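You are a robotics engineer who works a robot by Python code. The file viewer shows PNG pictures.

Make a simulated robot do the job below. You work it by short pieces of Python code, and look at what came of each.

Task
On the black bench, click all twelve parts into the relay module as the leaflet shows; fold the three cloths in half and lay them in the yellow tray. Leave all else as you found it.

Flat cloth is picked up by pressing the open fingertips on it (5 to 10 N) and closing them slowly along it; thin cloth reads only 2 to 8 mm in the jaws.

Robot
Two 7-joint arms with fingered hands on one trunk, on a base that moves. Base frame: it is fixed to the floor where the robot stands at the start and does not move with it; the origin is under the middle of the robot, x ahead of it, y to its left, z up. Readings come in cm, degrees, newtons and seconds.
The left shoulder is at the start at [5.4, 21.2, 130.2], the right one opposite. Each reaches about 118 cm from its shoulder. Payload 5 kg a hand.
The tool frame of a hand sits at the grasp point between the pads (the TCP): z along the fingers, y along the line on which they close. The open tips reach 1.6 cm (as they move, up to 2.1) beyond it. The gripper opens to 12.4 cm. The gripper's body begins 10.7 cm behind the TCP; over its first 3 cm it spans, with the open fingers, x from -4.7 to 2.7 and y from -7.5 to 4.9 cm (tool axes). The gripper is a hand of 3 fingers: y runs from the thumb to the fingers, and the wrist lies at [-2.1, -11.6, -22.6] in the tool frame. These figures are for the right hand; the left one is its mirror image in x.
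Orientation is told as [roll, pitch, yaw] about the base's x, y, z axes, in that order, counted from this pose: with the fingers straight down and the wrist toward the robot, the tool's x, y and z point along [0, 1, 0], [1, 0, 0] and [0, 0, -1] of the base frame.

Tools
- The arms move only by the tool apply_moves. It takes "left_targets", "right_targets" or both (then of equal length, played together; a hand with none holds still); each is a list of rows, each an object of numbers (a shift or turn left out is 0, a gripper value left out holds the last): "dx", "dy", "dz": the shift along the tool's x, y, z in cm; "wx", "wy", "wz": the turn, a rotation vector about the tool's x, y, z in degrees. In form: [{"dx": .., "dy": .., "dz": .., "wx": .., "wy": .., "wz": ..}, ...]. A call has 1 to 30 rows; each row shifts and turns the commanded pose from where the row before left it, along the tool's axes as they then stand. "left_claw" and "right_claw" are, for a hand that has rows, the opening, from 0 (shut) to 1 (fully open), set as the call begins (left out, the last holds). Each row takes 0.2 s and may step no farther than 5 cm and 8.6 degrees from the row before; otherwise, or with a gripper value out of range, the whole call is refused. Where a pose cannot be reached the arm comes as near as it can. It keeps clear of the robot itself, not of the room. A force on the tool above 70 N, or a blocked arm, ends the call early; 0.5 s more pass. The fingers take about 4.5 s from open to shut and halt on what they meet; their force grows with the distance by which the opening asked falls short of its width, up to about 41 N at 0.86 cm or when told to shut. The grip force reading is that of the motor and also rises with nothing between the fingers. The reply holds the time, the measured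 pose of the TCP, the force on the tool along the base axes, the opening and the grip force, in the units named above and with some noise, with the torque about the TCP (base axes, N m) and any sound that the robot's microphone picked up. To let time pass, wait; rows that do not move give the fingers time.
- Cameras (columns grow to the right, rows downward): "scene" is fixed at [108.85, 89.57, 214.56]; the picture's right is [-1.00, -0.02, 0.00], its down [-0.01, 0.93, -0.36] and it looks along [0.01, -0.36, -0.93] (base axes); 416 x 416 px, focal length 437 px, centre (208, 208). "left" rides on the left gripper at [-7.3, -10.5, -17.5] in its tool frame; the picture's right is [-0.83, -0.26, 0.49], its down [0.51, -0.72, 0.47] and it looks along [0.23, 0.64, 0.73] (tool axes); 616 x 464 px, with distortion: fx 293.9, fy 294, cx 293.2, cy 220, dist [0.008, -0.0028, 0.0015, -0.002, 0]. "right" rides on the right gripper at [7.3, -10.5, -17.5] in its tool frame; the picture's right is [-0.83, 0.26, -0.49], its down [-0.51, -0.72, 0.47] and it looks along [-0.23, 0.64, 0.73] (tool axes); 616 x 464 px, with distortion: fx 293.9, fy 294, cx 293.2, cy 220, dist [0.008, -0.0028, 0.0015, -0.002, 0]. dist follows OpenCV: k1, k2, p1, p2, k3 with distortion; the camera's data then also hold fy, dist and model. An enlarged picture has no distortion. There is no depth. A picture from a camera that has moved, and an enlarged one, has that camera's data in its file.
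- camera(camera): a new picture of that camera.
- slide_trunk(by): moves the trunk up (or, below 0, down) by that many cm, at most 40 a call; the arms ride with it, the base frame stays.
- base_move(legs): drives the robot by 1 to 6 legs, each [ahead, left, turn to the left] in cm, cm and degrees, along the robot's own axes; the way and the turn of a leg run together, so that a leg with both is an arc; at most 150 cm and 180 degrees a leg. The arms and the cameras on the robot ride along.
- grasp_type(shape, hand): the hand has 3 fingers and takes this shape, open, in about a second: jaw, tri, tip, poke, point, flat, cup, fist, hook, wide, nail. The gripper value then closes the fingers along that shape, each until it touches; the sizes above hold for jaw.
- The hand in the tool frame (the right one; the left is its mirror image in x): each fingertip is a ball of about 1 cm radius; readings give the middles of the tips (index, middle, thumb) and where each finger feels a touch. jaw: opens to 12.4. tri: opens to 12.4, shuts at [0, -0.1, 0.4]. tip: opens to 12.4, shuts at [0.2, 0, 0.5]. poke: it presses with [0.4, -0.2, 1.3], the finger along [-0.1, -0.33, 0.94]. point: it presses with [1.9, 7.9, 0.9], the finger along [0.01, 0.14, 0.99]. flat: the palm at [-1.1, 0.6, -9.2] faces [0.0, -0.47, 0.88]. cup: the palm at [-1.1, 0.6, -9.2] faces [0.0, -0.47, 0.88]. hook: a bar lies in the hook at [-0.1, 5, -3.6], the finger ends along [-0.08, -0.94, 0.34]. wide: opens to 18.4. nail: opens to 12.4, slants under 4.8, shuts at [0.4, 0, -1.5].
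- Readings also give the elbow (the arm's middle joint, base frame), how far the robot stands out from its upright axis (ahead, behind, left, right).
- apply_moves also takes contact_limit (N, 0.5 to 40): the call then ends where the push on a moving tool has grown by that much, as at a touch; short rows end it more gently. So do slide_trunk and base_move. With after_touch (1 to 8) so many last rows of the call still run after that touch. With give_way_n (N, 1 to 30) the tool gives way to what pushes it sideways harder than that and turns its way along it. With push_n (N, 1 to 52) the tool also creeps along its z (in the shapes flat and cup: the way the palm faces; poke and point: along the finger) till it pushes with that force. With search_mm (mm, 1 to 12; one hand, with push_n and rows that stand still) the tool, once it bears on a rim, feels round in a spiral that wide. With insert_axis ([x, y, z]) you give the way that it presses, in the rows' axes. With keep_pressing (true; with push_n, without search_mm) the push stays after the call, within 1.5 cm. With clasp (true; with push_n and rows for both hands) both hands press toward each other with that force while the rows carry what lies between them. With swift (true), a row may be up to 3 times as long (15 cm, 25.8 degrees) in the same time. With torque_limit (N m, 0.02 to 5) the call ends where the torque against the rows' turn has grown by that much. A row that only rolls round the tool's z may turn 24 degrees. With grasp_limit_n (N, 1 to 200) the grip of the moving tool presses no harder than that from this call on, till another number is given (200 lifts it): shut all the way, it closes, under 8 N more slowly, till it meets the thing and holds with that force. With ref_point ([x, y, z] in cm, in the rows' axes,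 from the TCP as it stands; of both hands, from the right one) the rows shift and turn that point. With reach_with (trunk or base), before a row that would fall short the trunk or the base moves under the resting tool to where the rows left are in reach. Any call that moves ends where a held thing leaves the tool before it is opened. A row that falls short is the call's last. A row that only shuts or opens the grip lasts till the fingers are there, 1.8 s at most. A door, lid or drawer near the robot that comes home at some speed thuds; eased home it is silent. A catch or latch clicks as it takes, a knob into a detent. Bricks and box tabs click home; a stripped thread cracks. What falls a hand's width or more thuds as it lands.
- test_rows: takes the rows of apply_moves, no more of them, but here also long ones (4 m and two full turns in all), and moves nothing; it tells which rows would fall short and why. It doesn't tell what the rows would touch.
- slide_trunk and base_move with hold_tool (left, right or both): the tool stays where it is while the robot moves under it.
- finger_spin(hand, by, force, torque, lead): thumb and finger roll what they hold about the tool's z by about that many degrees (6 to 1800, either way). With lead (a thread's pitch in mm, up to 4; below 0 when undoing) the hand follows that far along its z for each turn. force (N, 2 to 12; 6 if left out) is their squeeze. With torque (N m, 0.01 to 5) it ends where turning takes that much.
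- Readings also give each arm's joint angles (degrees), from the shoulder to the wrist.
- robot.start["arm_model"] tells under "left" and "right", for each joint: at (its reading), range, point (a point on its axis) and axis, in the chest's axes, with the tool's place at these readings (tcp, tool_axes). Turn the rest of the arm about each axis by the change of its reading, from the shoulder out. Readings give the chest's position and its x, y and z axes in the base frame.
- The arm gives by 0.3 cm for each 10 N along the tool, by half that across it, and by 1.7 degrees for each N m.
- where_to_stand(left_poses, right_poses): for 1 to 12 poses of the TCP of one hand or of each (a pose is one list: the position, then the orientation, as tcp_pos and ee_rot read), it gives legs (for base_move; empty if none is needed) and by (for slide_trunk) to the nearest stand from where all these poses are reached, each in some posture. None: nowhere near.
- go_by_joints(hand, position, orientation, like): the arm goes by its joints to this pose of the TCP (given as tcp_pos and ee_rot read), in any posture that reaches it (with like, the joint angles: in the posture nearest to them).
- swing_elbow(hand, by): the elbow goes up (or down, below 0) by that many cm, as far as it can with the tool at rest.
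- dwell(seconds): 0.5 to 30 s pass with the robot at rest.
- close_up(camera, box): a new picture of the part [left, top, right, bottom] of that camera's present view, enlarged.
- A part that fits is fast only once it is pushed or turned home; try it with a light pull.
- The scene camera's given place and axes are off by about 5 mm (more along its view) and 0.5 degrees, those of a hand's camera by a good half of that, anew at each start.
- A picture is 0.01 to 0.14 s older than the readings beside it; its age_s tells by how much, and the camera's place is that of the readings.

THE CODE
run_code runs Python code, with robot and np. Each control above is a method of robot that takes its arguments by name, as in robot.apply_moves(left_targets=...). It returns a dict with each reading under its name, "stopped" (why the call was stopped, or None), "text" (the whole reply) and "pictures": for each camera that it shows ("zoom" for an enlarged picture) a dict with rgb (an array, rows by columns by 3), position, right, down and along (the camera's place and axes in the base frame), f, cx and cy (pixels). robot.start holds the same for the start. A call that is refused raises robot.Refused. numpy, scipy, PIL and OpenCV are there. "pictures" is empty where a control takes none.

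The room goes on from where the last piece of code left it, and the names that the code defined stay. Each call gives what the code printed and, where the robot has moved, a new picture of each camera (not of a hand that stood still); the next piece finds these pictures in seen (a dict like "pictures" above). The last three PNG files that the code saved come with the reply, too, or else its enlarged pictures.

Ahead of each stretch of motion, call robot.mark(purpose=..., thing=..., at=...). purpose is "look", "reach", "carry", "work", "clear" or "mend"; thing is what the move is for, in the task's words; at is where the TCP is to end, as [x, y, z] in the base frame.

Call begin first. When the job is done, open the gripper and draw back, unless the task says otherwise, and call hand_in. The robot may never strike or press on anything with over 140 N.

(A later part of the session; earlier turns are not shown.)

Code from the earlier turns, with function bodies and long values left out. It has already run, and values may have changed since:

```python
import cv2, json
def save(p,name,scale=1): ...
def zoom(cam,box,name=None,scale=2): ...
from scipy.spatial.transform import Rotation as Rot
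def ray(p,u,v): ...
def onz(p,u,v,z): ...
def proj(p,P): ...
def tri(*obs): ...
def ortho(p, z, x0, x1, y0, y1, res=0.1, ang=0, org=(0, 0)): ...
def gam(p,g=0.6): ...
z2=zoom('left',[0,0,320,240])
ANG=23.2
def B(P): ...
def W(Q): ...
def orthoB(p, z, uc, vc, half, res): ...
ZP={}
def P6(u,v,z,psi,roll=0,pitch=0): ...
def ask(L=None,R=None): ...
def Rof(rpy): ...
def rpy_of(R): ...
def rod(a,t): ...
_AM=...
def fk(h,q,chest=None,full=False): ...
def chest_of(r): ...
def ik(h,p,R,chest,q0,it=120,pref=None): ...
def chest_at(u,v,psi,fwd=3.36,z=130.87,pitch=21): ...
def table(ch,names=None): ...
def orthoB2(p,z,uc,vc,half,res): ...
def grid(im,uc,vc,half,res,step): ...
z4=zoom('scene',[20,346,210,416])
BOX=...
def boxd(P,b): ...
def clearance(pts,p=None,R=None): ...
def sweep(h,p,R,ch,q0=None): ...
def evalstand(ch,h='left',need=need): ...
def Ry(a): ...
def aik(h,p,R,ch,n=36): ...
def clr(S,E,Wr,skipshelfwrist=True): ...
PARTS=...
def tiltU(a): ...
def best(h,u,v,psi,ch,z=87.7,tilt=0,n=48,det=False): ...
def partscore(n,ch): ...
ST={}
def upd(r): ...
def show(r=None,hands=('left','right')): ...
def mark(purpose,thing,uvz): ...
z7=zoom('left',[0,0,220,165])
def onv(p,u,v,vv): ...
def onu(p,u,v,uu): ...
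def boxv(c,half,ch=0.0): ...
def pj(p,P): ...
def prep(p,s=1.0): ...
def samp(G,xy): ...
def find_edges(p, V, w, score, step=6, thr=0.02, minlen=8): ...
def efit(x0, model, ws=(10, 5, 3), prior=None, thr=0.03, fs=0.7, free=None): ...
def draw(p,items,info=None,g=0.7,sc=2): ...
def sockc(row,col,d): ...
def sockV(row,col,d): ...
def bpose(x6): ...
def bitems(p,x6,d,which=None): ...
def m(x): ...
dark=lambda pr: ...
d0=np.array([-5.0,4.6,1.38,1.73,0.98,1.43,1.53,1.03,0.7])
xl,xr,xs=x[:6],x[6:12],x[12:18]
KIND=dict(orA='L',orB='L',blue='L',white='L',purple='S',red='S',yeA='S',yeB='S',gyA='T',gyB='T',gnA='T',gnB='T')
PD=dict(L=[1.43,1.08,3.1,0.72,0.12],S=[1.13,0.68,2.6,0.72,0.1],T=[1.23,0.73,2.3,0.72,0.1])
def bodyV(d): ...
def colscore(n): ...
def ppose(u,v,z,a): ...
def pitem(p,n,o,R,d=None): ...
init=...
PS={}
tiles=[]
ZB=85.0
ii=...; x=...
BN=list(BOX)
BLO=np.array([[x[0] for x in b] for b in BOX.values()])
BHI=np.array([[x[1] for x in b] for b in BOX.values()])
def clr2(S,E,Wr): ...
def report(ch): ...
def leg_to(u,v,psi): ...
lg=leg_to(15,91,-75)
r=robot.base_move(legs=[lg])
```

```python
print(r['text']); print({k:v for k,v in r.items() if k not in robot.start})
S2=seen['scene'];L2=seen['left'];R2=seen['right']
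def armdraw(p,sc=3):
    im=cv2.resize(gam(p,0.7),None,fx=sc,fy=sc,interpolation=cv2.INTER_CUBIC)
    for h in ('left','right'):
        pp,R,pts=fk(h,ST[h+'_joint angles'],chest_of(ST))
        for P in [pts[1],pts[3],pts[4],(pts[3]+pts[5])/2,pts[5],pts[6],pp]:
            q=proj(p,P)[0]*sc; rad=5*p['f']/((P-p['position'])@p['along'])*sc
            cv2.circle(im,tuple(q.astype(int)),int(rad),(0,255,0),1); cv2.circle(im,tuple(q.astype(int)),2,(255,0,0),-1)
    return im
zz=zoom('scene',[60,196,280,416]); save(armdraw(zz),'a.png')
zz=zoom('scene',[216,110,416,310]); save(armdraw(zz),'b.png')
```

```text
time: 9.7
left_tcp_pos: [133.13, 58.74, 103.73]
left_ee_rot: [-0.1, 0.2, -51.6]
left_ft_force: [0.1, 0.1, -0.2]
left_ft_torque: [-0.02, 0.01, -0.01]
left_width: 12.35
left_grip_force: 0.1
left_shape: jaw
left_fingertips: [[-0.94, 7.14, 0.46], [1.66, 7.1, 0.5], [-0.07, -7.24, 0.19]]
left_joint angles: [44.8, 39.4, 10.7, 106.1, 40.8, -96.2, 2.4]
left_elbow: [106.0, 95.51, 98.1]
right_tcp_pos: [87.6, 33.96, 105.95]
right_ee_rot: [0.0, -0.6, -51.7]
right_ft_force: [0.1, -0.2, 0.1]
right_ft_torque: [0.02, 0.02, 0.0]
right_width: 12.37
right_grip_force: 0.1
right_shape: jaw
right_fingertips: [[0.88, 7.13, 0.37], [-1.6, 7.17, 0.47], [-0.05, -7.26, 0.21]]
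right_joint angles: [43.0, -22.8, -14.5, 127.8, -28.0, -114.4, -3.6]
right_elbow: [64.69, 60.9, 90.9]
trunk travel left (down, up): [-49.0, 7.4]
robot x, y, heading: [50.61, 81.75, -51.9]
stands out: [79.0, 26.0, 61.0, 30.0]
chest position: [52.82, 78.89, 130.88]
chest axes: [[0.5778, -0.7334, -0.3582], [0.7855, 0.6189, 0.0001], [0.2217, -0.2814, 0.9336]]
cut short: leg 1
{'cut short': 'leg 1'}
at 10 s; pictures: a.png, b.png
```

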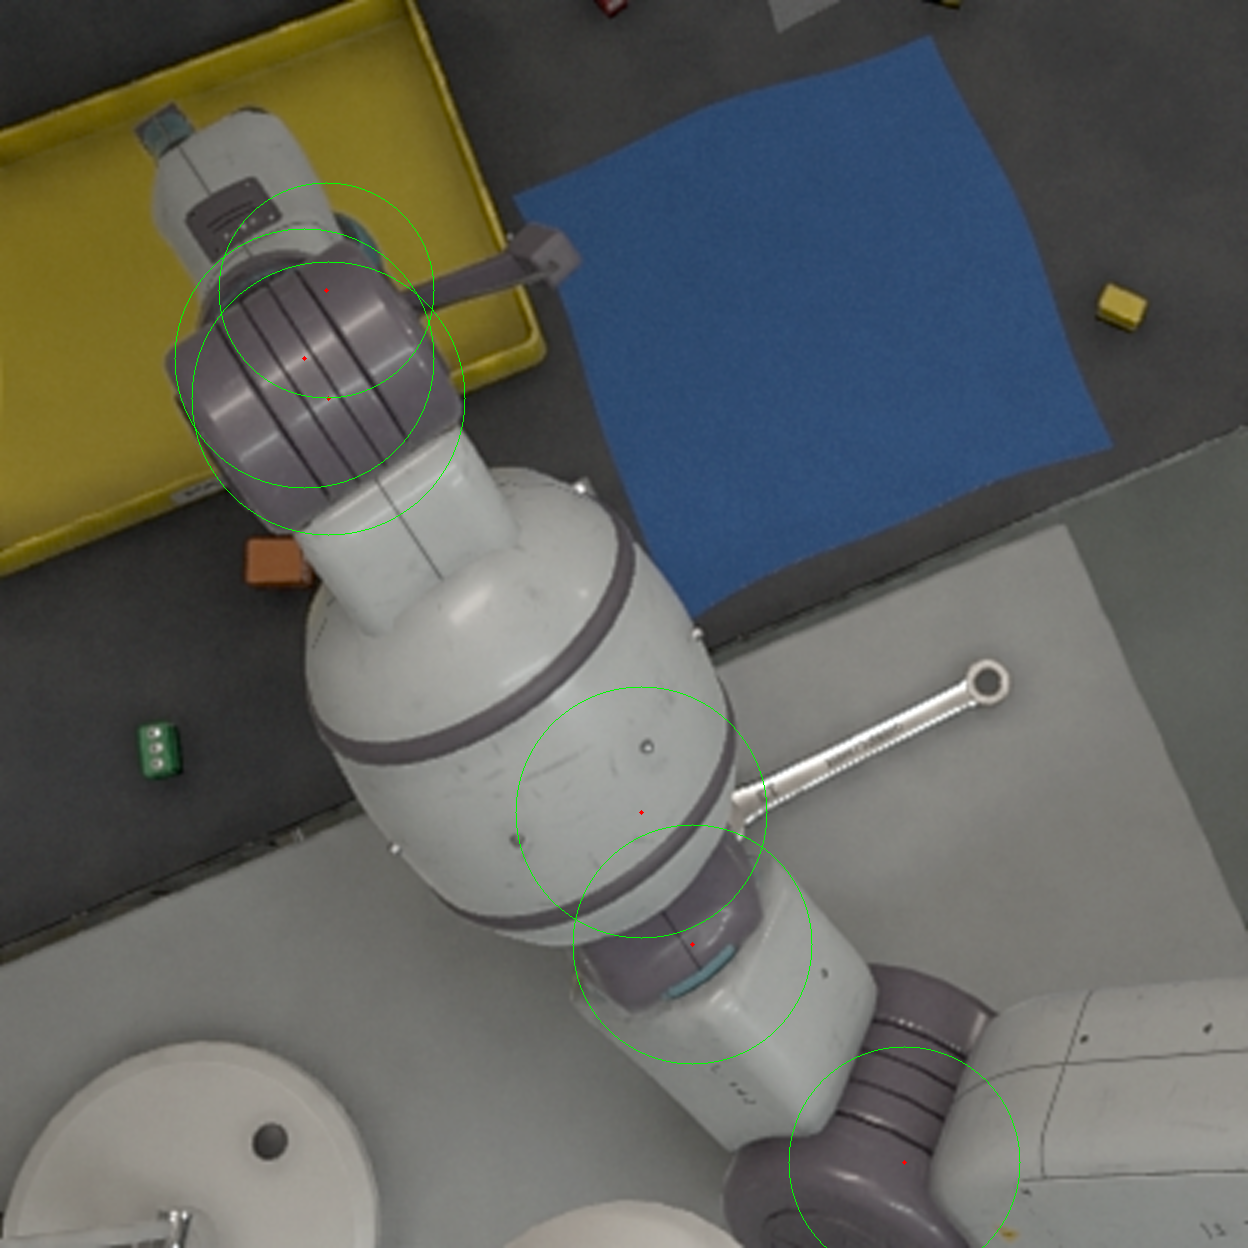

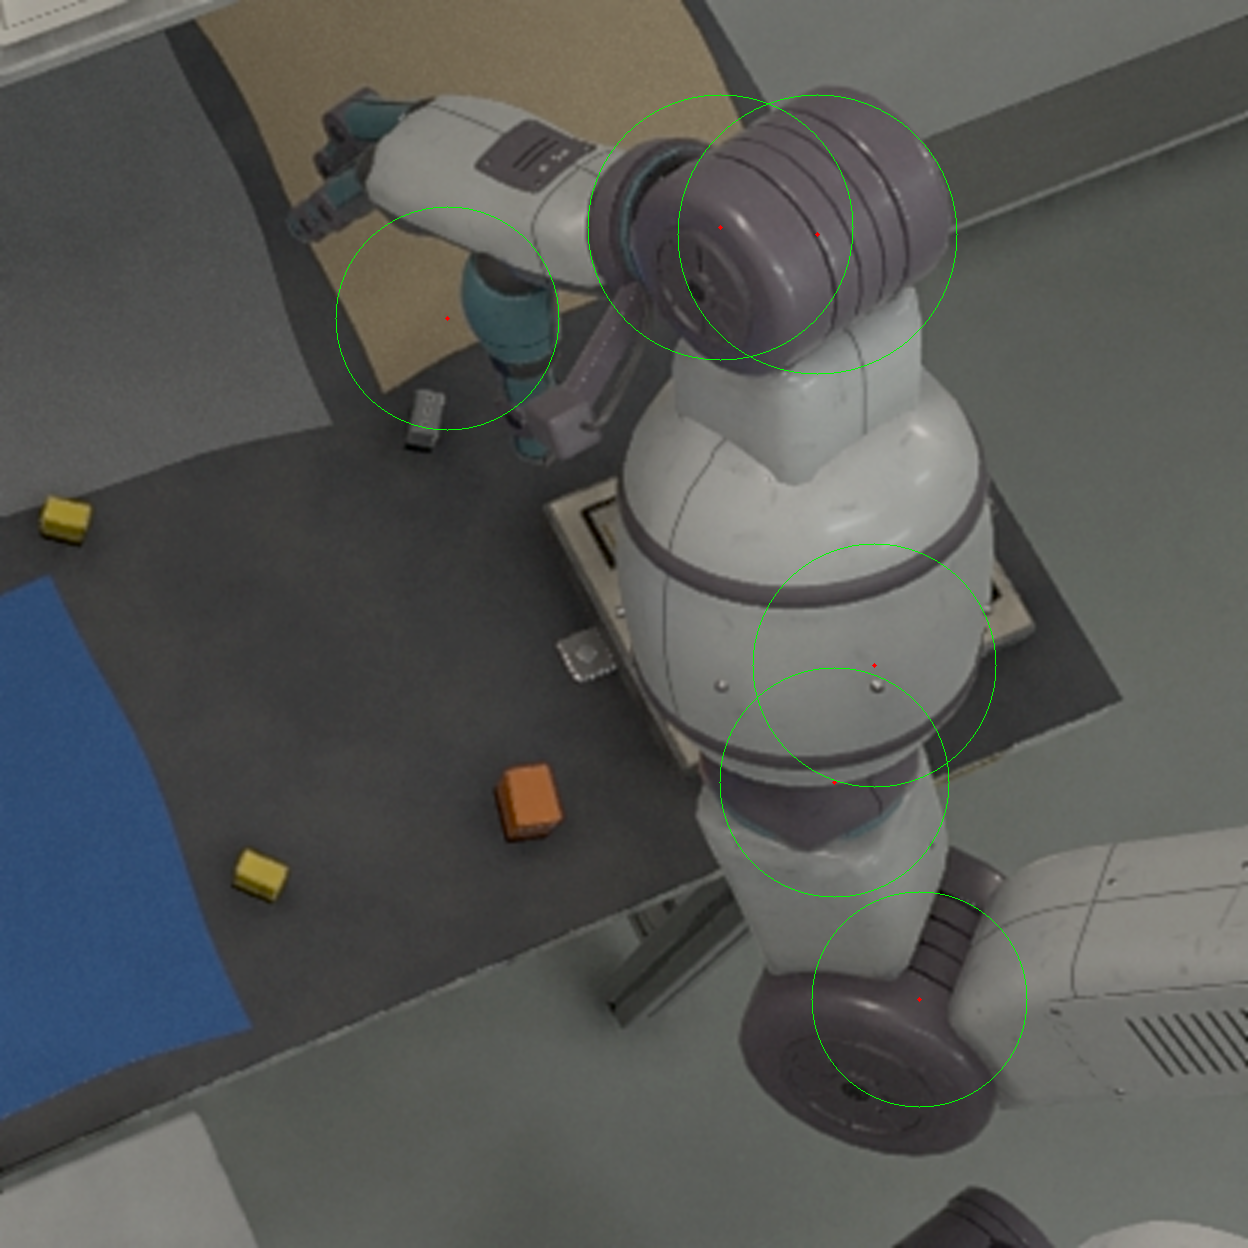

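```python
from scipy.spatial.transform import Slerp
def cur(h): return np.array(ST[h+'_tcp_pos'],float),Rof(ST[h+'_ee_rot'])
def PB(u,v,z,psi,tilt=None):
    R=Rof([0,0,psi+ANG]); 
    return W([u,v,z]),(R if tilt is None else tilt@R)
def dense(start,wps,blend=4.0):
    # polyline through the poses with rounded corners
    P=[start]+list(wps); ps=[];Rs=[];ds=0.2
    for (p0,Ra),(p1,Rb) in zip(P[:-1],P[1:]):
        rv=Rot.from_matrix(Rb@Ra.T).as_rotvec(); L=max(np.linalg.norm(p1-p0),np.degrees(np.linalg.norm(rv))*0.55); n=max(1,int(np.ceil(L/ds)))
        for t in np.arange(n)/n: ps.append(p0+t*(p1-p0)); Rs.append(Rot.from_rotvec(rv*t).as_matrix()@Ra)
    ps.append(P[-1][0]);Rs.append(P[-1][1]); ps=np.array(ps);Rs=np.array(Rs); N=len(ps); k=int(blend/ds)
    if k>0 and len(P)>2:
        p2=ps.copy();R2=Rs.copy()
        for i in range(N):
            j=min(k,i,N-1-i); p2[i]=ps[i-j:i+j+1].mean(0); U,_,Vt=np.linalg.svd(Rs[i-j:i+j+1].mean(0)); R2[i]=U@Vt
        ps,Rs=p2,R2
    return ps,Rs
def arclen(ps,Rs):
    a=np.degrees(Rot.from_matrix(Rs[1:]@np.swapaxes(Rs[:-1],1,2)).magnitude())
    return np.r_[0,np.cumsum(np.maximum(np.linalg.norm(np.diff(ps,axis=0),axis=1),a*0.56)+1e-9)]
def profile(n):
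    w=np.minimum(1,np.minimum(np.arange(1,n+1),np.arange(n,0,-1))/3.); return np.cumsum(w)/w.sum(),w.max()/w.sum()
def nrows(L,step):
    n=1
    while profile(n)[1]*L>step: n+=1
    return n
def sample(ps,Rs,n):
    s=arclen(ps,Rs); t=np.minimum(profile(n)[0]*s[-1],s[-1]); RR=Slerp(s,Rot.from_matrix(Rs))(t).as_matrix()
    return [(np.array([np.interp(x,s,ps[:,k]) for k in range(3)]),RR[i]) for i,x in enumerate(t)]
def torows(start,poses):
    rows=[];p,R=start
    for q,Q in poses:
        d=R.T@(q-p); w=np.degrees(Rot.from_matrix(R.T@Q).as_rotvec())
        rows.append(dict(zip(('dx','dy','dz','wx','wy','wz'),[float(x) for x in np.r_[d,w]]))); p,R=q,Q
    return rows
def plan(left=None,right=None,step=4.2,blend=4.0,nmin=1):
    D={h:dense(cur(h),w,blend) for h,w in (('left',left),('right',right)) if w}
    n=max(nmin,max(nrows(arclen(*d)[-1],step) for d in D.values()))
    return {h:sample(*d,n) for h,d in D.items()}
def armspheres(h,q,ch):
    p,R,pts,axs=fk(h,q,ch,True); S,E,Wr=pts[1],pts[3],pts[5]; f=(pts[4]-Wr)/np.linalg.norm(pts[4]-Wr); sx=-1 if h=='left' else 1
    sp=[(S+t*(E-S),6.0,'upper') for t in (0.3,0.5,0.7,0.85)]
    e1=np.cross(axs[3],[0,0,1.]);e1/=np.linalg.norm(e1);e2=np.cross(axs[3],e1)
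    sp+=[(E+a*3.5*axs[3]+3.6*(np.cos(b)*e1+np.sin(b)*e2),3.2,'elbow') for a in(-1,1) for b in np.arange(8)*np.pi/4]
    sp+=[(Wr+f*t,rr,'fore') for t,rr in((6,4.5),(14,7.3),(18,7.5),(22,7.3),(30,5.5),(37,5.5))]
    sp+=[(Wr+a*2*axs[5],4.6,'wrist') for a in(-1,1)]+[(p+R@np.array([7.3*sx,-10.5,-17.5]),2.2,'cam'),(p+R@np.array([-0.5*sx,0,-12.]),4.5,'palm')]
    return sp
def armclear(h,q,ch):
    sp=armspheres(h,q,ch); P=B(np.array([s[0] for s in sp])); rad=np.array([s[1] for s in sp])
    d=np.linalg.norm(np.maximum(0,np.maximum(BLO-P[:,None],P[:,None]-BHI)),axis=-1)-rad[:,None]
    i,j=np.unravel_index(d.argmin(),d.shape); return round(float(d[i,j]),1),sp[i][2],BN[j]
def track(h,poses,q=None,ch=None,hold=0.0):
    ch=ch or chest_of(ST); q=np.array(ST[h+'_joint angles'] if q is None else q,float); lo,hi=_AM[h]['rg'].T; out=[]
    for p,R in poses:
        for k in range(8):
            pc,Rc,pts,axs=fk(h,q,ch,True); e=np.r_[p-pc,30*Rot.from_matrix(R@Rc.T).as_rotvec()]; J=np.vstack([np.cross(axs,pc-pts).T,30*axs.T]); w=np.ones(7)
            for rep in range(3):
                Jw=J*w; dq=np.degrees(Jw.T@np.linalg.solve(Jw@Jw.T+np.eye(6),e))*0.7
                bad=((q+dq<lo)|(q+dq>hi))&(w>0)
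                if not bad.any(): break
                w[bad]=0
            q=np.clip(q+dq,lo,hi)
        pc,Rc,pts=fk(h,q,ch); out.append((q.copy(),B(pts[3]),np.linalg.norm(p-pc),armclear(h,q,ch)))
    return out
def preview(pl,q=None,every=3):
    for h,ps in pl.items():
        tr=track(h,ps,None if q is None else q.get(h)); print(h,len(ps),'rows; worst',min(t[3] for t in tr))
        for i in list(range(0,len(tr)-1,every))+[len(tr)-1]: print('   ',np.round(B(ps[i][0]),1),np.round(tr[i][0]).astype(int),'el',np.round(tr[i][1]).astype(int),'err %.1f'%tr[i][2],tr[i][3])
def rowsof(pl): return {h+'_targets':torows(cur(h),ps) for h,ps in pl.items()}
for h in('left','right'): print(armclear(h,ST[h+'_joint angles'],chest_of(ST)))
pl=plan(left=[PB(89.8,44.6,95,-110.6)],right=[PB(30.7,50.3,95,-13.2)])
preview(pl)
t=robot.test_rows(**rowsof(pl)); print(t)
```

```text
(0.7, 'elbow', 'counter')
(3.0, 'elbow', 'bench')
left 11 rows; worst (0.6, 'elbow', 'counter')
    [ 81.9  37.7 103.4] [ 44  40  11 106  42 -96   1] el [71 82 98] err 0.0 (0.7, 'elbow', 'counter')
    [ 84.3  39.8 100.8] [ 41  41  15 102  50 -92 -12] el [72 85 98] err 0.0 (0.7, 'elbow', 'counter')
    [87.1 42.2 97.9] [ 38  43  17  96  59 -91 -28] el [73 87 99] err 0.0 (1.1, 'elbow', 'counter')
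    [89.5 44.3 95.3] [ 37  45  18  90  66 -92 -42] el [73 88 99] err 0.0 (1.4, 'fore', 'lampA')
    [89.8 44.6 95. ] [ 37  45  18  89  67 -92 -44] el [73 88 99] err 0.0 (1.0, 'fore', 'lampA')
right 11 rows; worst (3.4, 'elbow', 'bench')
    [ 30.   33.3 105.5] [  42  -23  -15  129  -26 -114   -5] el [19 67 91] err 0.0 (3.4, 'elbow', 'bench')
    [ 30.2  38.5 102.3] [  35  -21  -15  134  -14 -115  -15] el [17 71 88] err 0.0 (5.7, 'fore', 'bench')
    [30.5 44.4 98.6] [  27  -23  -14  138   -3 -115  -32] el [16 78 87] err 0.2 (9.9, 'fore', 'bench')
    [30.7 49.6 95.4] [  27   -7  -21  138   20 -115  -25] el [ 4 74 83] err 0.0 (6.0, 'fore', 'bench')
    [30.7 50.3 95. ] [  26   -6  -21  138   21 -115  -26] el [ 4 75 83] err 0.0 (6.0, 'fore', 'bench')
{'stopped': None, 'text': 'right hand would fall short: row 8 (row 8: joint 2, 6 at its end (1 is at the shoulder); short by 2.2 cm and 7.0 degrees; another posture of the arm reaches the last pose; with reach_with the robot looks for a place from which the rows are in reach)\nleft fingertips at the last pose, as now bent (base frame): [[137.3, 61.4, 94.6], [139.8, 61.5, 94.5], [137.5, 75.7, 94.8]]\nright fingertips at the last pose, as now bent (base frame): [[88.1, 52.6, 94.6], [88.6, 50.2, 94.5], [74.2, 49.2, 94.8]]', 'right hand would fall short': 'row 8 (row 8: joint 2, 6 at its end (1 is at the shoulder); short by 2.2 cm and 7.0 degrees; another posture of the arm reaches the last pose; with reach_with the robot looks for a place from which the rows are in reach)', 'left fingertips at the last pose, as now bent (base frame)': [[137.3, 61.4, 94.6], [139.8, 61.5, 94.5], [137.5, 75.7, 94.8]], 'right fingertips at the last pose, as now bent (base frame)': [[88.1, 52.6, 94.6], [88.6, 50.2, 94.5], [74.2, 49.2, 94.8]], 'pictures':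 {}}
at 10 s; pictures: scene
```

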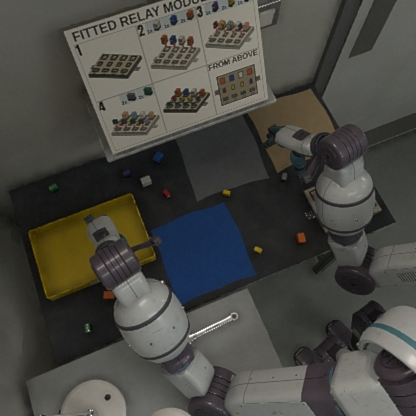

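```python
X,e=tri((z2,35/2,360/2),(z7,530/2,45/2)); print('lamp elbow',B(X),e)
X,e=tri((z4,390/2.5,1022/2.5),(z7,985/2,568/2)); print('lamp foot joint',B(X),e)
def postures(h,pose,ch=None,n=72,zmax=120):
    ch=ch or chest_of(ST); r=aik(h,pose[0],pose[1],ch,n)
    if r is None: return []
    Q,m,S,E,Wr=r; E=B(E)
    return [(Q[i],E[i],m[i],armclear(h,Q[i],ch)) for i in range(n) if m[i]>1 and E[i][2]<zmax and Q[i][0]<110]
def jpath(h,q0,q1,ch=None,n=12,pr=True):
    ch=ch or chest_of(ST); out=[]
    for t in np.linspace(0,1,n):
        q=np.array(q0)+t*(np.array(q1)-np.array(q0)); p,R,pts=fk(h,q,ch); c=armclear(h,q,ch); out.append(c)
        if pr: print('   ',np.round(B(p),1),np.round(rpy_of(R)),'el',np.round(B(pts[3])),c)
    return min(out)
def lp(h,pose,**k):
    for q,E,m,c in postures(h,pose,**k): print(np.round(q).astype(int),np.round(E).astype(int),'%.0f'%m,c)
lp('right',PB(30.7,50.3,95,-13.2)); print(); lp('left',PB(89.8,44.6,88,-110.6))
```

```text
lamp elbow [107.14  71.92 116.78] [0.055070365393487475, 0.05507036539349472]
lamp foot joint [101.87  73.42  94.26] [0.9266976094095478, 0.9266976094095071]
[ 91  42 -90 138  48 -62  39] [-24  38 117] 6 (17.5, 'palm', 'bench')
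[ 85  42 -83 138  48 -66  35] [-24  40 114] 6 (17.5, 'palm', 'bench')
[ 79  41 -77 138  48 -69  32] [-24  41 110] 6 (17.5, 'palm', 'bench')
[ 73  40 -71 138  48 -73  29] [-23  43 107] 6 (17.5, 'palm', 'bench')
[ 67  38 -66 138  47 -76  25] [-23  45 104] 6 (17.5, 'palm', 'bench')
[ 62  36 -61 138  46 -80  22] [-22  47 101] 6 (16.2, 'fore', 'bench')
[ 58  34 -56 138  46 -83  18] [-21  49  98] 6 (14.2, 'fore', 'bench')
[ 53  31 -51 138  45 -87  15] [-20  51  96] 6 (12.2, 'fore', 'bench')
[ 49  28 -47 138  43 -90  12] [-18  53  93] 6 (9.8, 'fore', 'bench')
[ 46  25 -43 138  42 -93   8] [-16  55  91] 6 (7.4, 'fore', 'bench')
[ 43  22 -40 138  40 -97   4] [-14  58  89] 6 (5.0, 'fore', 'bench')
[  40   18  -37  138   38 -100    1] [-12  60  87] 6 (2.7, 'fore', 'bench')
[  37   15  -34  138   36 -102   -3] [-10  62  86] 6 (0.6, 'fore', 'bench')
[  35   11  -31  138   34 -105   -7] [-7 65 85] 6 (-0.2, 'fore', 'bench')
[  32    7  -28  138   31 -108  -12] [-5 67 84] 6 (0.7, 'fore', 'bench')
[  30    3  -26  138   28 -110  -16] [-2 70 83] 5 (2.4, 'fore', 'bench')
[  28   -1  -24  138   25 -112  -21] [ 1 72 83] 3 (4.2, 'fore', 'bench')

[ 34  41  19  86  64 -88 -49] [71 89 97] 27 (-0.7, 'elbow', 'counter')
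[ 33  45  16  86  68 -85 -47] [72 90 98] 30 (0.7, 'elbow', 'counter')
[ 32  48  13  86  71 -82 -46] [ 74  92 100] 33 (0.4, 'fore', 'lampA')
[ 31  51  10  86  75 -78 -45] [ 75  93 102] 37 (-0.1, 'fore', 'lampA')
[ 30  54   7  86  78 -75 -44] [ 76  94 103] 40 (-0.7, 'fore', 'lampA')
[ 29  57   4  86  81 -71 -43] [ 78  95 105] 44 (-1.1, 'fore', 'lampA')
[ 29  61   0  86  85 -68 -43] [ 79  95 108] 47 (-1.6, 'fore', 'lampA')
[ 29  64  -4  86  88 -64 -43] [ 80  96 110] 51 (-2.0, 'fore', 'lampA')
[ 30  67  -9  86  92 -61 -43] [ 81  96 112] 54 (-2.3, 'fore', 'lampA')
[ 32  70 -14  86  95 -57 -43] [ 82  96 114] 58 (-2.6, 'fore', 'lampA')
[ 35  74 -21  86  99 -54 -43] [ 82  96 117] 58 (-3.2, 'elbow', 'lampH')
[ 41  77 -30  86 103 -50 -44] [ 83  96 119] 58 (-3.5, 'upper', 'lampH')
[  97    1   98   86  -46 -103 -123] [ 53  48 118] 12 (7.4, 'palm', 'tray')
[  93    0   94   86  -41 -105 -121] [ 52  48 116] 10 (7.4, 'palm', 'tray')
[  90    0   90   86  -37 -107 -118] [ 52  49 113] 8 (7.4, 'palm', 'tray')
[  87    0   87   86  -33 -109 -115] [ 52  50 111] 6 (7.4, 'palm', 'tray')
[  84    1   83   86  -28 -111 -111] [ 52  51 109] 4 (7.4, 'palm', 'tray')
[  80    1   79   86  -23 -113 -108] [ 52  52 106] 2 (7.4, 'palm', 'tray')
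[  77    2   75   86  -18 -114 -104] [ 52  54 104] 1 (7.4, 'palm', 'tray')
[  57   12   51   86   18 -114  -78] [57 67 94] 1 (-3.1, 'elbow', 'counter')
[  54   14   48   86   23 -113  -74] [58 69 93] 2 (-3.2, 'elbow', 'counter')
[  52   17   45   86   28 -111  -70] [59 71 93] 4 (-3.2, 'elbow', 'counter')
[  49   19   42   86   32 -109  -67] [60 73 92] 6 (-3.2, 'elbow', 'counter')
[  47   21   39   86   37 -107  -64] [61 75 92] 8 (-3.2, 'elbow', 'counter')
[  45   24   36   86   41 -105  -61] [63 77 92] 10 (-3.2, 'elbow', 'counter')
[  43   27   33   86   45 -103  -59] [64 80 92] 12 (-3.2, 'elbow', 'counter')
[  41   30   30   86   49 -100  -56] [65 82 93] 15 (-3.2, 'elbow', 'counter')
[ 39  32  27  86  53 -97 -54] [67 83 94] 18 (-3.2, 'elbow', 'counter')
[ 37  35  25  86  57 -94 -52] [68 85 95] 21 (-2.8, 'elbow', 'counter')
[ 36  38  22  86  61 -91 -50] [70 87 96] 24 (-1.8, 'elbow', 'counter')
at 10 s; pictures: none, as the robot has not moved
```

```python
del BOX['lampA']
for i,t in enumerate(np.linspace(0,1,5)):
    c=np.array([101.9,73.4,94.3])*(1-t)+np.array([107.1,71.9,116.8])*t; BOX['lampA%d'%i]=((c[0]-2,c[0]+2),(c[1]-2.5,c[1]+2.5),(c[2]-3,c[2]+3))
BOX['lampU']=((88,107),(70,84),(117,135))
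BOX['board']=((2.5,23),(36.5,53),(85,88))
def setbox():
    global BN,BLO,BHI
    BN=list(BOX);BLO=np.array([[x[0] for x in b] for b in BOX.values()]);BHI=np.array([[x[1] for x in b] for b in BOX.values()])
setbox()
qr=[62,36,-61,138,46,-80,22]
print(jpath('right',ST['right_joint angles'],qr))
lp('left',PB(89.8,44.6,95,-110.6))
```

```text
[ 30.   32.6 106. ] [ -0.  -1. -52.] el [20. 66. 91.] (3.0, 'elbow', 'bench')
    [ 31.7  31.5 108.1] [ -2.  -8. -46.] el [16. 64. 90.] (0.3, 'elbow', 'bench')
    [ 33.7  31.3 109.7] [ -4. -13. -39.] el [13. 61. 90.] (-1.1, 'elbow', 'bench')
    [ 35.6  32.  110.5] [ -7. -17. -32.] el [ 9. 59. 90.] (-2.1, 'elbow', 'board')
    [ 37.2  33.2 110.6] [-10. -19. -24.] el [ 5. 56. 90.] (-3.0, 'elbow', 'board')
    [ 38.5  35.  109.7] [-12. -20. -17.] el [ 2. 54. 90.] (-2.3, 'elbow', 'bench')
    [ 39.2  37.2 108.1] [-13. -18. -10.] el [-2. 52. 91.] (-1.6, 'elbow', 'board')
    [ 39.2  39.6 105.8] [-13. -16.  -4.] el [-6. 50. 93.] (1.7, 'elbow', 'bench')
    [ 38.3  42.2 103.1] [-11. -13.   1.] el [-10.  49.  94.] (5.7, 'fore', 'board')
    [ 36.6  45.  100.1] [-9. -9.  5.] el [-14.  48.  96.] (8.8, 'fore', 'board')
    [34.1 47.7 97.1] [-5. -4.  8.] el [-18.  47.  98.] (11.8, 'fore', 'board')
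    [30.9 50.6 94.4] [ 0.  0. 10.] el [-22.  47. 101.] (13.0, 'fore', 'board')
(-3.0, 'elbow', 'board')
[ 38  44  20  89  65 -94 -44] [73 87 99] 21 (0.6, 'fore', 'lampU')
[ 36  47  17  89  69 -90 -43] [ 74  89 100] 25 (-0.1, 'fore', 'lampU')
[ 35  50  14  89  72 -87 -42] [ 75  91 102] 28 (-0.9, 'fore', 'lampU')
[ 34  53  12  89  76 -83 -41] [ 77  92 104] 32 (-1.7, 'fore', 'lampU')
[ 33  57   9  89  79 -80 -40] [ 78  93 106] 35 (-2.5, 'fore', 'lampU')
[ 32  60   6  89  82 -76 -39] [ 79  94 108] 39 (-3.3, 'fore', 'lampU')
[ 31  63   3  89  86 -73 -39] [ 80  95 110] 42 (-4.3, 'fore', 'lampU')
[ 31  67  -1  89  89 -69 -39] [ 81  96 112] 46 (-5.3, 'fore', 'lampU')
[ 32  70  -5  89  92 -66 -39] [ 82  97 115] 49 (-6.3, 'fore', 'lampU')
[ 33  73 -10  89  96 -62 -39] [ 82  97 117] 53 (-7.4, 'fore', 'lampU')
[ 36  77 -17  89 100 -58 -40] [ 83  97 119] 55 (-7.5, 'fore', 'lampU')
[  99    0   92   89  -46 -109 -120] [ 52  47 120] 6 (9.1, 'wrist', 'lampU')
[  95    0   88   89  -42 -111 -117] [ 52  48 117] 4 (9.1, 'wrist', 'lampU')
[  92    0   84   89  -37 -113 -114] [ 52  49 115] 2 (9.1, 'wrist', 'lampU')
[  51   23   38   89   37 -114  -60] [63 73 94] 1 (-2.0, 'elbow', 'counter')
[  49   26   36   89   42 -111  -57] [64 75 94] 4 (-2.0, 'elbow', 'counter')
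[  47   29   33   89   46 -109  -55] [66 78 95] 6 (-2.1, 'elbow', 'counter')
[  45   31   30   89   50 -106  -52] [67 80 95] 9 (-1.9, 'elbow', 'counter')
[  43   34   28   89   54 -103  -50] [69 82 96] 12 (-1.4, 'elbow', 'counter')
[  41   37   25   89   58 -100  -48] [70 84 96] 15 (-0.8, 'elbow', 'counter')
[ 39  40  22  89  62 -97 -46] [71 86 98] 18 (0.1, 'elbow', 'counter')
at 10 s; pictures: none, as the robot has not moved
```

```python
del BOX['lampU']
for i,t in enumerate(np.linspace(0,1,6)):
    c=np.array([107.1,71.9,116.8])*(1-t)+np.array([84,82,131])*t; BOX['lampU%d'%i]=((c[0]-3,c[0]+3),(c[1]-3,c[1]+3),(c[2]-3,c[2]+3))
setbox()
q0=np.array(ST['right_joint angles']); ch=chest_of(ST)
out=[]
for z in (97,100,103,106):
  for pitch in (0,-10):
    pose=(W([30.7,50.3,z]),Rof([0,pitch,-13.2+ANG]))
    for q,E,m,c in postures('right',pose,zmax=118):
        if E[2]>98: out.append((jpath('right',q0,q,n=14,pr=False),z,pitch,np.round(q),np.round(E)))
out.sort(key=lambda x:-x[0][0])
for o in out[:10]: print(o)
# Cartesian way, turning first
for wp in ([PB(30.7,50.3,97,-13.2)],[PB(27,42,103,-35),PB(30.7,50.3,97,-13.2)],[PB(24,46,101,-45),PB(30.7,50.3,97,-13.2)]):
    pl=plan(right=wp); preview(pl,every=2); print(robot.test_rows(**rowsof(pl))['text'].split('\n')[0])
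```

```text
((-2.0, 'elbow', 'board'), 100, 0, array([ 90.,  42., -81., 140.,  54., -68.,  37.]), array([-23.,  38., 117.]))
((-2.2, 'elbow', 'board'), 103, 0, array([ 88.,  41., -74., 141.,  58., -73.,  35.]), array([-22.,  38., 116.]))
((-2.2, 'elbow', 'board'), 106, 0, array([ 81.,  37., -62., 141.,  61., -83.,  32.]), array([-20.,  39., 111.]))
((-2.3, 'elbow', 'board'), 97, 0, array([ 87.,  42., -83., 139.,  50., -67.,  36.]), array([-24.,  39., 115.]))
((-2.3, 'elbow', 'board'), 103, 0, array([ 82.,  39., -68., 141.,  57., -77.,  33.]), array([-22.,  39., 112.]))
((-2.4, 'elbow', 'board'), 106, 0, array([ 86.,  39., -67., 141.,  61., -78.,  34.]), array([-21.,  38., 115.]))
((-2.5, 'elbow', 'board'), 97, 0, array([ 81.,  41., -77., 139.,  50., -70.,  33.]), array([-23.,  40., 112.]))
((-2.5, 'elbow', 'board'), 100, 0, array([ 84.,  41., -75., 140.,  54., -72.,  34.]), array([-23.,  39., 114.]))
((-2.5, 'elbow', 'board'), 106, 0, array([ 76.,  34., -57., 141.,  60., -87.,  29.]), array([-19.,  40., 108.]))
((-2.6, 'elbow', 'board'), 97, 0, array([ 75.,  40., -71., 139.,  50., -74.,  30.]), array([-23.,  42., 108.]))
right 11 rows; worst (1.1, 'fore', 'bench')
    [ 30.   33.3 105.6] [  42  -23  -15  129  -27 -114   -5] el [19 67 91] err 0.0 (3.4, 'elbow', 'bench')
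    [ 30.2  36.5 104. ] [  38  -22  -15  132  -19 -115  -12] el [18 70 89] err 0.0 (5.2, 'elbow', 'bench')
    [ 30.3  40.5 102. ] [  33  -22  -15  136  -11 -115  -22] el [17 73 88] err 0.3 (7.2, 'fore', 'bench')
    [ 30.5  44.4 100. ] [  27  -22  -15  138   -3 -115  -31] el [16 77 87] err 0.7 (9.7, 'fore', 'bench')
    [30.6 48.3 98. ] [  33   -1  -24  139   24 -114  -13] el [ 1 68 84] err 0.0 (1.5, 'fore', 'bench')
    [30.7 50.3 97. ] [  32    0  -25  139   28 -114  -16] el [ 0 69 84] err 0.0 (2.1, 'fore', 'bench')
right hand would fall short: row 6, 8, 10 (row 6: joint 2, 6 at its end (1 is at the shoulder); short by 2.2 cm and 7.0 degrees; another posture of the arm reaches the last pose; with reach_with the robot looks for a place from which the rows are in reach)
right 11 rows; worst (-0.9, 'elbow', 'bench')
    [ 29.8  33.1 105.8] [  42  -23  -14  129  -26 -115   -5] el [19 67 91] err 0.0 (3.2, 'elbow', 'bench')
    [ 29.   35.8 104.9] [  39  -23  -13  133  -19 -115  -14] el [19 69 89] err 0.4 (4.8, 'elbow', 'bench')
    [ 27.9  39.1 103.9] [  34  -23  -11  137  -10 -115  -24] el [18 72 88] err 1.3 (6.6, 'fore', 'bench')
    [ 27.5  42.7 102.4] [  29  -23  -11  140   -2 -115  -34] el [17 76 87] err 2.1 (8.7, 'fore', 'bench')
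    [29.5 47.7 98.9] [  39    9  -28  139   33 -110   -2] el [-6 62 86] err 0.0 (-0.1, 'fore', 'bench')
    [30.7 50.3 97. ] [  37   10  -31  139   35 -108   -6] el [-6 63 85] err 0.0 (-0.6, 'fore', 'bench')
right hand would fall short: row 3, 4, 5, 6 (row 3: joint 2, 6 at its end (1 is at the shoulder); short by 0.7 cm and 3.0 degrees; another posture of the arm reaches the last pose; with reach_with the robot looks for a place from which the rows are in reach)
right 11 rows; worst (0.8, 'fore', 'bench')
    [ 29.5  33.6 105.6] [  42  -22  -15  130  -26 -115   -5] el [19 67 90] err 0.0 (3.5, 'elbow', 'bench')
    [ 27.2  38.7 103.7] [  34  -22  -14  137  -20 -115  -15] el [18 72 88] err 0.5 (6.8, 'fore', 'bench')
    [ 24.8  44.6 101.4] [  26  -22  -13  144  -11 -115  -27] el [16 78 87] err 1.4 (10.8, 'fore', 'bench')
    [26.4 47.5 99.6] [  22  -22  -14  144   -3 -115  -35] el [15 81 86] err 1.6 (12.0, 'fore', 'bench')
    [29.3 49.4 97.9] [  33    3  -25  141   27 -113   -9] el [-2 67 84] err 0.0 (1.0, 'fore', 'bench')
    [30.7 50.3 97. ] [  33    4  -27  139   30 -112  -13] el [-2 67 84] err 0.0 (0.8, 'fore', 'bench')
right hand would fall short: row 3, 4, 5 (row 3: joint 2, 6 at its end (1 is at the shoulder); short by 1.2 cm and 2.0 degrees; another posture of the arm reaches the last pose; with reach_with the robot looks for a place from which the rows are in reach)
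at 10 s; pictures: scene
```

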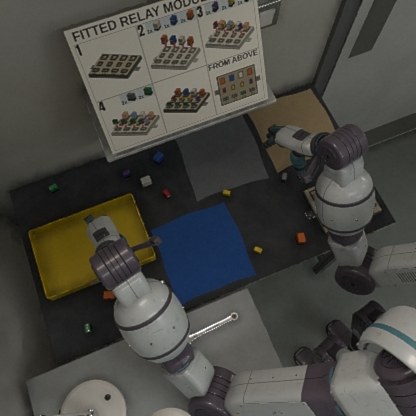

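```python
mark('reach','orange relays',[30,32.6,113])
r=robot.slide_trunk(by=7); show(r)
for h in('left','right'): print(armclear(h,ST[h+'_joint angles'],chest_of(ST)))
q0=np.array(ST['right_joint angles']); out=[]
for z in (95,98):
    pose=PB(30.7,50.3,z,-13.2)
    for q,E,m,c in postures('right',pose,zmax=118):
        if E[2]>95: print(jpath('right',q0,q,n=14,pr=False),z,np.round(q),np.round(E))
lp('left',PB(89.8,44.6,95,-110.6))
```

```text
t 11.2 stopped None
  left tcpB [ 81.67  37.4  110.56] rpy [-0.1, 0.3, -51.5] psi -74.7 F [0.7, -0.7, 0.8] w 12.37 g 0.1 
     q [36.6, 45.5, -0.2, 99.2, 44.8, -88.4, 6.9] elbowB [ 73.45  86.04 109.9 ]
  right tcpB [ 30.04  32.47 112.8 ] rpy [-0.1, -0.4, -51.6] psi -74.8 F [-0.5, -0.3, 1.3] w 12.37 g 0.1 
     q [32.9, -23.4, -10.7, 121.3, -26.7, -110.4, -3.9] elbowB [19.22 68.92 99.6 ]
  robotB [14.83 91.1 ] -75.1 chest [ 14.58  92.17 137.84] pitch 7.8 [79.0, 26.0, 64.0, 30.0] [-56.0, 0.4]
(-0.2, 'fore', 'lampH')
(6.9, 'palm', 'shelf')
(5.7, 'elbow', 'board') 95 [ 63.  41. -82. 129.  45. -60.  26.] [-25.  47. 116.]
(5.3, 'elbow', 'board') 95 [ 57.  41. -75. 129.  45. -64.  23.] [-25.  48. 113.]
(5.0, 'elbow', 'board') 95 [ 52.  39. -69. 129.  45. -67.  19.] [-25.  50. 110.]
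(4.9, 'elbow', 'board') 95 [ 47.  38. -64. 129.  44. -70.  15.] [-24.  52. 108.]
(4.8, 'elbow', 'board') 95 [ 42.  35. -59. 129.  43. -73.  12.] [-23.  55. 105.]
(4.7, 'elbow', 'board') 95 [ 38.  33. -54. 129.  42. -76.   8.] [-22.  57. 102.]
(4.9, 'elbow', 'board') 95 [ 34.  30. -49. 129.  41. -80.   5.] [-21.  59. 100.]
(5.2, 'elbow', 'bench') 95 [ 30.  27. -45. 129.  40. -83.   1.] [-19.  61.  98.]
(5.1, 'elbow', 'bench') 95 [ 27.  24. -41. 129.  39. -86.  -3.] [-18.  64.  96.]
(6.0, 'elbow', 'board') 98 [ 66.  42. -81. 131.  48. -62.  27.] [-25.  46. 118.]
(5.6, 'elbow', 'board') 98 [ 60.  41. -75. 131.  47. -65.  24.] [-25.  47. 115.]
(5.1, 'elbow', 'board') 98 [ 55.  39. -69. 131.  47. -69.  20.] [-24.  49. 112.]
(5.0, 'elbow', 'board') 98 [ 50.  37. -63. 131.  46. -72.  17.] [-24.  51. 109.]
(4.8, 'elbow', 'board') 98 [ 45.  35. -58. 131.  46. -76.  14.] [-23.  53. 106.]
(4.8, 'elbow', 'board') 98 [ 41.  33. -53. 131.  45. -79.  10.] [-22.  55. 104.]
(4.8, 'elbow', 'board') 98 [ 37.  30. -49. 131.  43. -82.   7.] [-20.  57. 101.]
(4.8, 'elbow', 'board') 98 [ 33.  27. -44. 131.  42. -85.   3.] [-19.  60.  99.]
(5.2, 'elbow', 'bench') 98 [ 30.  24. -41. 131.  41. -89.  -0.] [-17.  62.  97.]
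(5.1, 'elbow', 'bench') 98 [ 27.  20. -37. 131.  39. -92.  -4.] [-15.  64.  95.]
[ 29  38  17  79  59 -89 -52] [ 69  88 104] 26 (4.7, 'fore', 'lampH')
[ 28  41  14  79  63 -86 -50] [ 71  89 106] 29 (3.8, 'fore', 'lampH')
[ 27  44  10  79  66 -83 -49] [ 72  90 107] 32 (2.8, 'fore', 'lampH')
[ 27  47   7  79  70 -80 -47] [ 73  92 108] 35 (1.8, 'fore', 'lampH')
[ 26  50   3  79  74 -77 -46] [ 75  93 110] 38 (0.8, 'fore', 'lampH')
[ 26  53  -1  79  77 -74 -45] [ 76  94 112] 41 (-0.8, 'upper', 'lampH')
[ 26  56  -5  79  81 -71 -45] [ 77  95 113] 44 (-2.3, 'upper', 'lampH')
[ 27  59 -10  79  84 -68 -44] [ 78  95 115] 47 (-3.3, 'upper', 'lampH')
[ 28  62 -15  79  88 -64 -44] [ 79  96 117] 51 (-3.6, 'fore', 'lampH')
[ 31  65 -21  79  92 -61 -44] [ 80  96 119] 54 (-4.7, 'fore', 'lampH')
[  75    1   86   79  -33 -105 -111] [ 52  54 119] 10 (10.5, 'wrist', 'lampU1')
[  72    2   82   79  -28 -106 -108] [ 52  55 117] 9 (10.4, 'wrist', 'lampU1')
[  69    2   79   79  -23 -108 -105] [ 52  56 115] 7 (10.4, 'wrist', 'lampU0')
[  66    3   75   79  -19 -109 -102] [ 52  58 113] 6 (10.4, 'wrist', 'lampU0')
[  63    4   71   79  -14 -110  -98] [ 52  59 111] 5 (10.3, 'wrist', 'lampU0')
[  60    5   67   79   -9 -110  -95] [ 53  61 110] 5 (10.3, 'wrist', 'lampU0')
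[  57    6   63   79   -4 -111  -91] [ 53  62 108] 4 (10.3, 'wrist', 'lampU0')
[  55    8   60   79    1 -111  -88] [ 54  64 107] 4 (9.2, 'elbow', 'counter')
[  52    9   56   79    6 -111  -84] [ 55  66 105] 4 (8.0, 'elbow', 'counter')
[  50   11   53   79   11 -110  -81] [ 56  67 104] 5 (7.0, 'elbow', 'counter')
[  47   13   49   79   16 -109  -77] [ 56  69 103] 6 (6.2, 'elbow', 'counter')
[  45   15   46   79   21 -108  -74] [ 58  71 103] 7 (5.6, 'elbow', 'counter')
[  43   17   43   79   26 -107  -71] [ 59  73 102] 8 (5.3, 'elbow', 'counter')
[  40   20   39   79   30 -105  -68] [ 60  75 102] 10 (5.1, 'elbow', 'counter')
[  38   22   36   79   35 -104  -65] [ 61  77 102] 11 (5.2, 'elbow', 'counter')
[  37   24   33   79   39 -102  -62] [ 62  79 102] 13 (5.2, 'elbow', 'counter')
[  35   27   30   79   43 -100  -60] [ 64  81 102] 15 (5.1, 'elbow', 'counter')
[ 33  30  26  79  47 -97 -57] [ 65  83 102] 18 (5.3, 'elbow', 'counter')
[ 32  33  23  79  51 -95 -55] [ 66  84 103] 20 (5.7, 'elbow', 'counter')
[ 30  35  20  79  55 -92 -53] [ 68  86 103] 23 (5.6, 'fore', 'lampH')
at 11 s; pictures: scene, right, left
```

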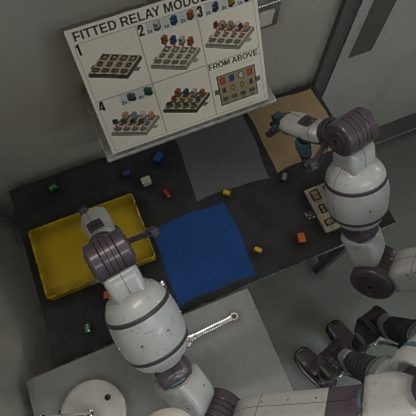

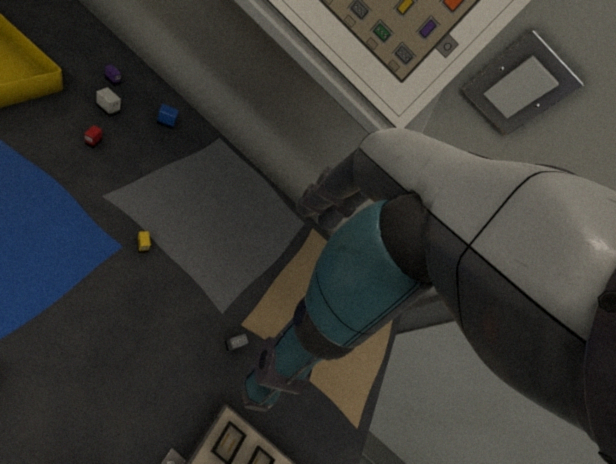

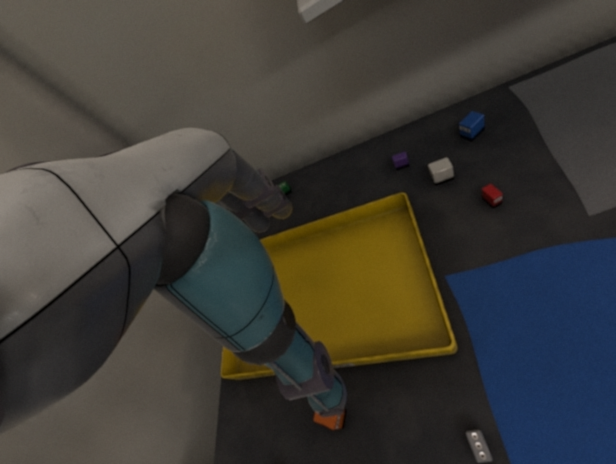

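```python
BOX['lampH']=((76.5,89),(77.5,90),(120,140)); setbox()
print(armclear('left',ST['left_joint angles'],chest_of(ST)))
z4b=zoom('scene',[20,346,210,416]); save(np.vstack([gam(z4)[280:],gam(z4b)[280:]]),'a.png',2.5)
q0=np.array(ST['left_joint angles'])
for q,E,m,c in postures('left',PB(89.8,44.6,94,-110.6),zmax=108):
    print(jpath('left',q0,q,n=14,pr=False),np.round(q),np.round(E),c)
pl=plan(left=[PB(89.8,44.6,94,-110.6)]); preview(pl)
```

```text
(0.1, 'fore', 'lampH')
(0.1, 'fore', 'lampH') [ 29.  38.  17.  78.  59. -88. -52.] [ 69.  88. 104.] (5.4, 'fore', 'lampH')
(0.1, 'fore', 'lampH') [ 28.  41.  13.  78.  63. -86. -51.] [ 70.  89. 105.] (4.5, 'fore', 'lampH')
(0.1, 'fore', 'lampH') [ 27.  44.  10.  78.  66. -83. -49.] [ 72.  91. 107.] (3.6, 'fore', 'lampH')
(0.1, 'fore', 'lampH') [ 26.  47.   6.  78.  70. -80. -48.] [ 73.  92. 108.] (2.6, 'fore', 'lampH')
(0.1, 'fore', 'lampH') [  57.    6.   64.   78.   -3. -110.  -91.] [ 53.  63. 108.] (10.2, 'elbow', 'counter')
(0.1, 'fore', 'lampH') [  54.    8.   60.   78.    2. -110.  -88.] [ 54.  64. 106.] (8.8, 'elbow', 'counter')
(0.1, 'fore', 'lampH') [  51.    9.   56.   78.    7. -110.  -85.] [ 55.  66. 105.] (7.7, 'elbow', 'counter')
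(0.1, 'fore', 'lampH') [  49.   11.   53.   78.   11. -109.  -81.] [ 55.  68. 104.] (6.7, 'elbow', 'counter')
(0.1, 'fore', 'lampH') [  47.   13.   49.   78.   16. -108.  -78.] [ 56.  70. 103.] (5.9, 'elbow', 'counter')
(0.1, 'fore', 'lampH') [  44.   15.   46.   78.   21. -107.  -74.] [ 57.  72. 102.] (5.4, 'elbow', 'counter')
(0.1, 'fore', 'lampH') [  42.   17.   43.   78.   26. -106.  -71.] [ 59.  73. 102.] (5.0, 'elbow', 'counter')
(0.1, 'fore', 'lampH') [  40.   19.   39.   78.   30. -104.  -68.] [ 60.  75. 101.] (4.9, 'elbow', 'counter')
(0.1, 'fore', 'lampH') [  38.   22.   36.   78.   35. -103.  -66.] [ 61.  77. 101.] (5.0, 'elbow', 'counter')
(0.1, 'fore', 'lampH') [  36.   24.   33.   78.   39. -101.  -63.] [ 62.  79. 101.] (4.9, 'elbow', 'counter')
(0.1, 'fore', 'lampH') [ 34.  27.  30.  78.  43. -99. -60.] [ 64.  81. 102.] (4.9, 'elbow', 'counter')
(0.1, 'fore', 'lampH') [ 33.  30.  26.  78.  47. -96. -58.] [ 65.  83. 102.] (5.0, 'elbow', 'counter')
(0.1, 'fore', 'lampH') [ 31.  32.  23.  78.  51. -94. -56.] [ 66.  85. 102.] (5.4, 'elbow', 'counter')
(0.1, 'fore', 'lampH') [ 30.  35.  20.  78.  55. -91. -54.] [ 68.  86. 103.] (6.0, 'elbow', 'counter')
left 7 rows; worst (0.0, 'fore', 'lampH')
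    [ 82.2  37.9 109.5] [ 35  46   1  98  47 -87   4] el [ 74  87 110] err 0.0 (0.0, 'fore', 'lampH')
    [ 86.5  41.7 100.6] [ 27  48   5  89  62 -79 -24] el [ 74  92 109] err 0.0 (0.1, 'fore', 'lampH')
    [89.8 44.6 94. ] [ 26  48   5  78  72 -78 -47] el [ 74  92 109] err 0.0 (2.1, 'fore', 'lampH')
at 11 s; pictures: a.png
```

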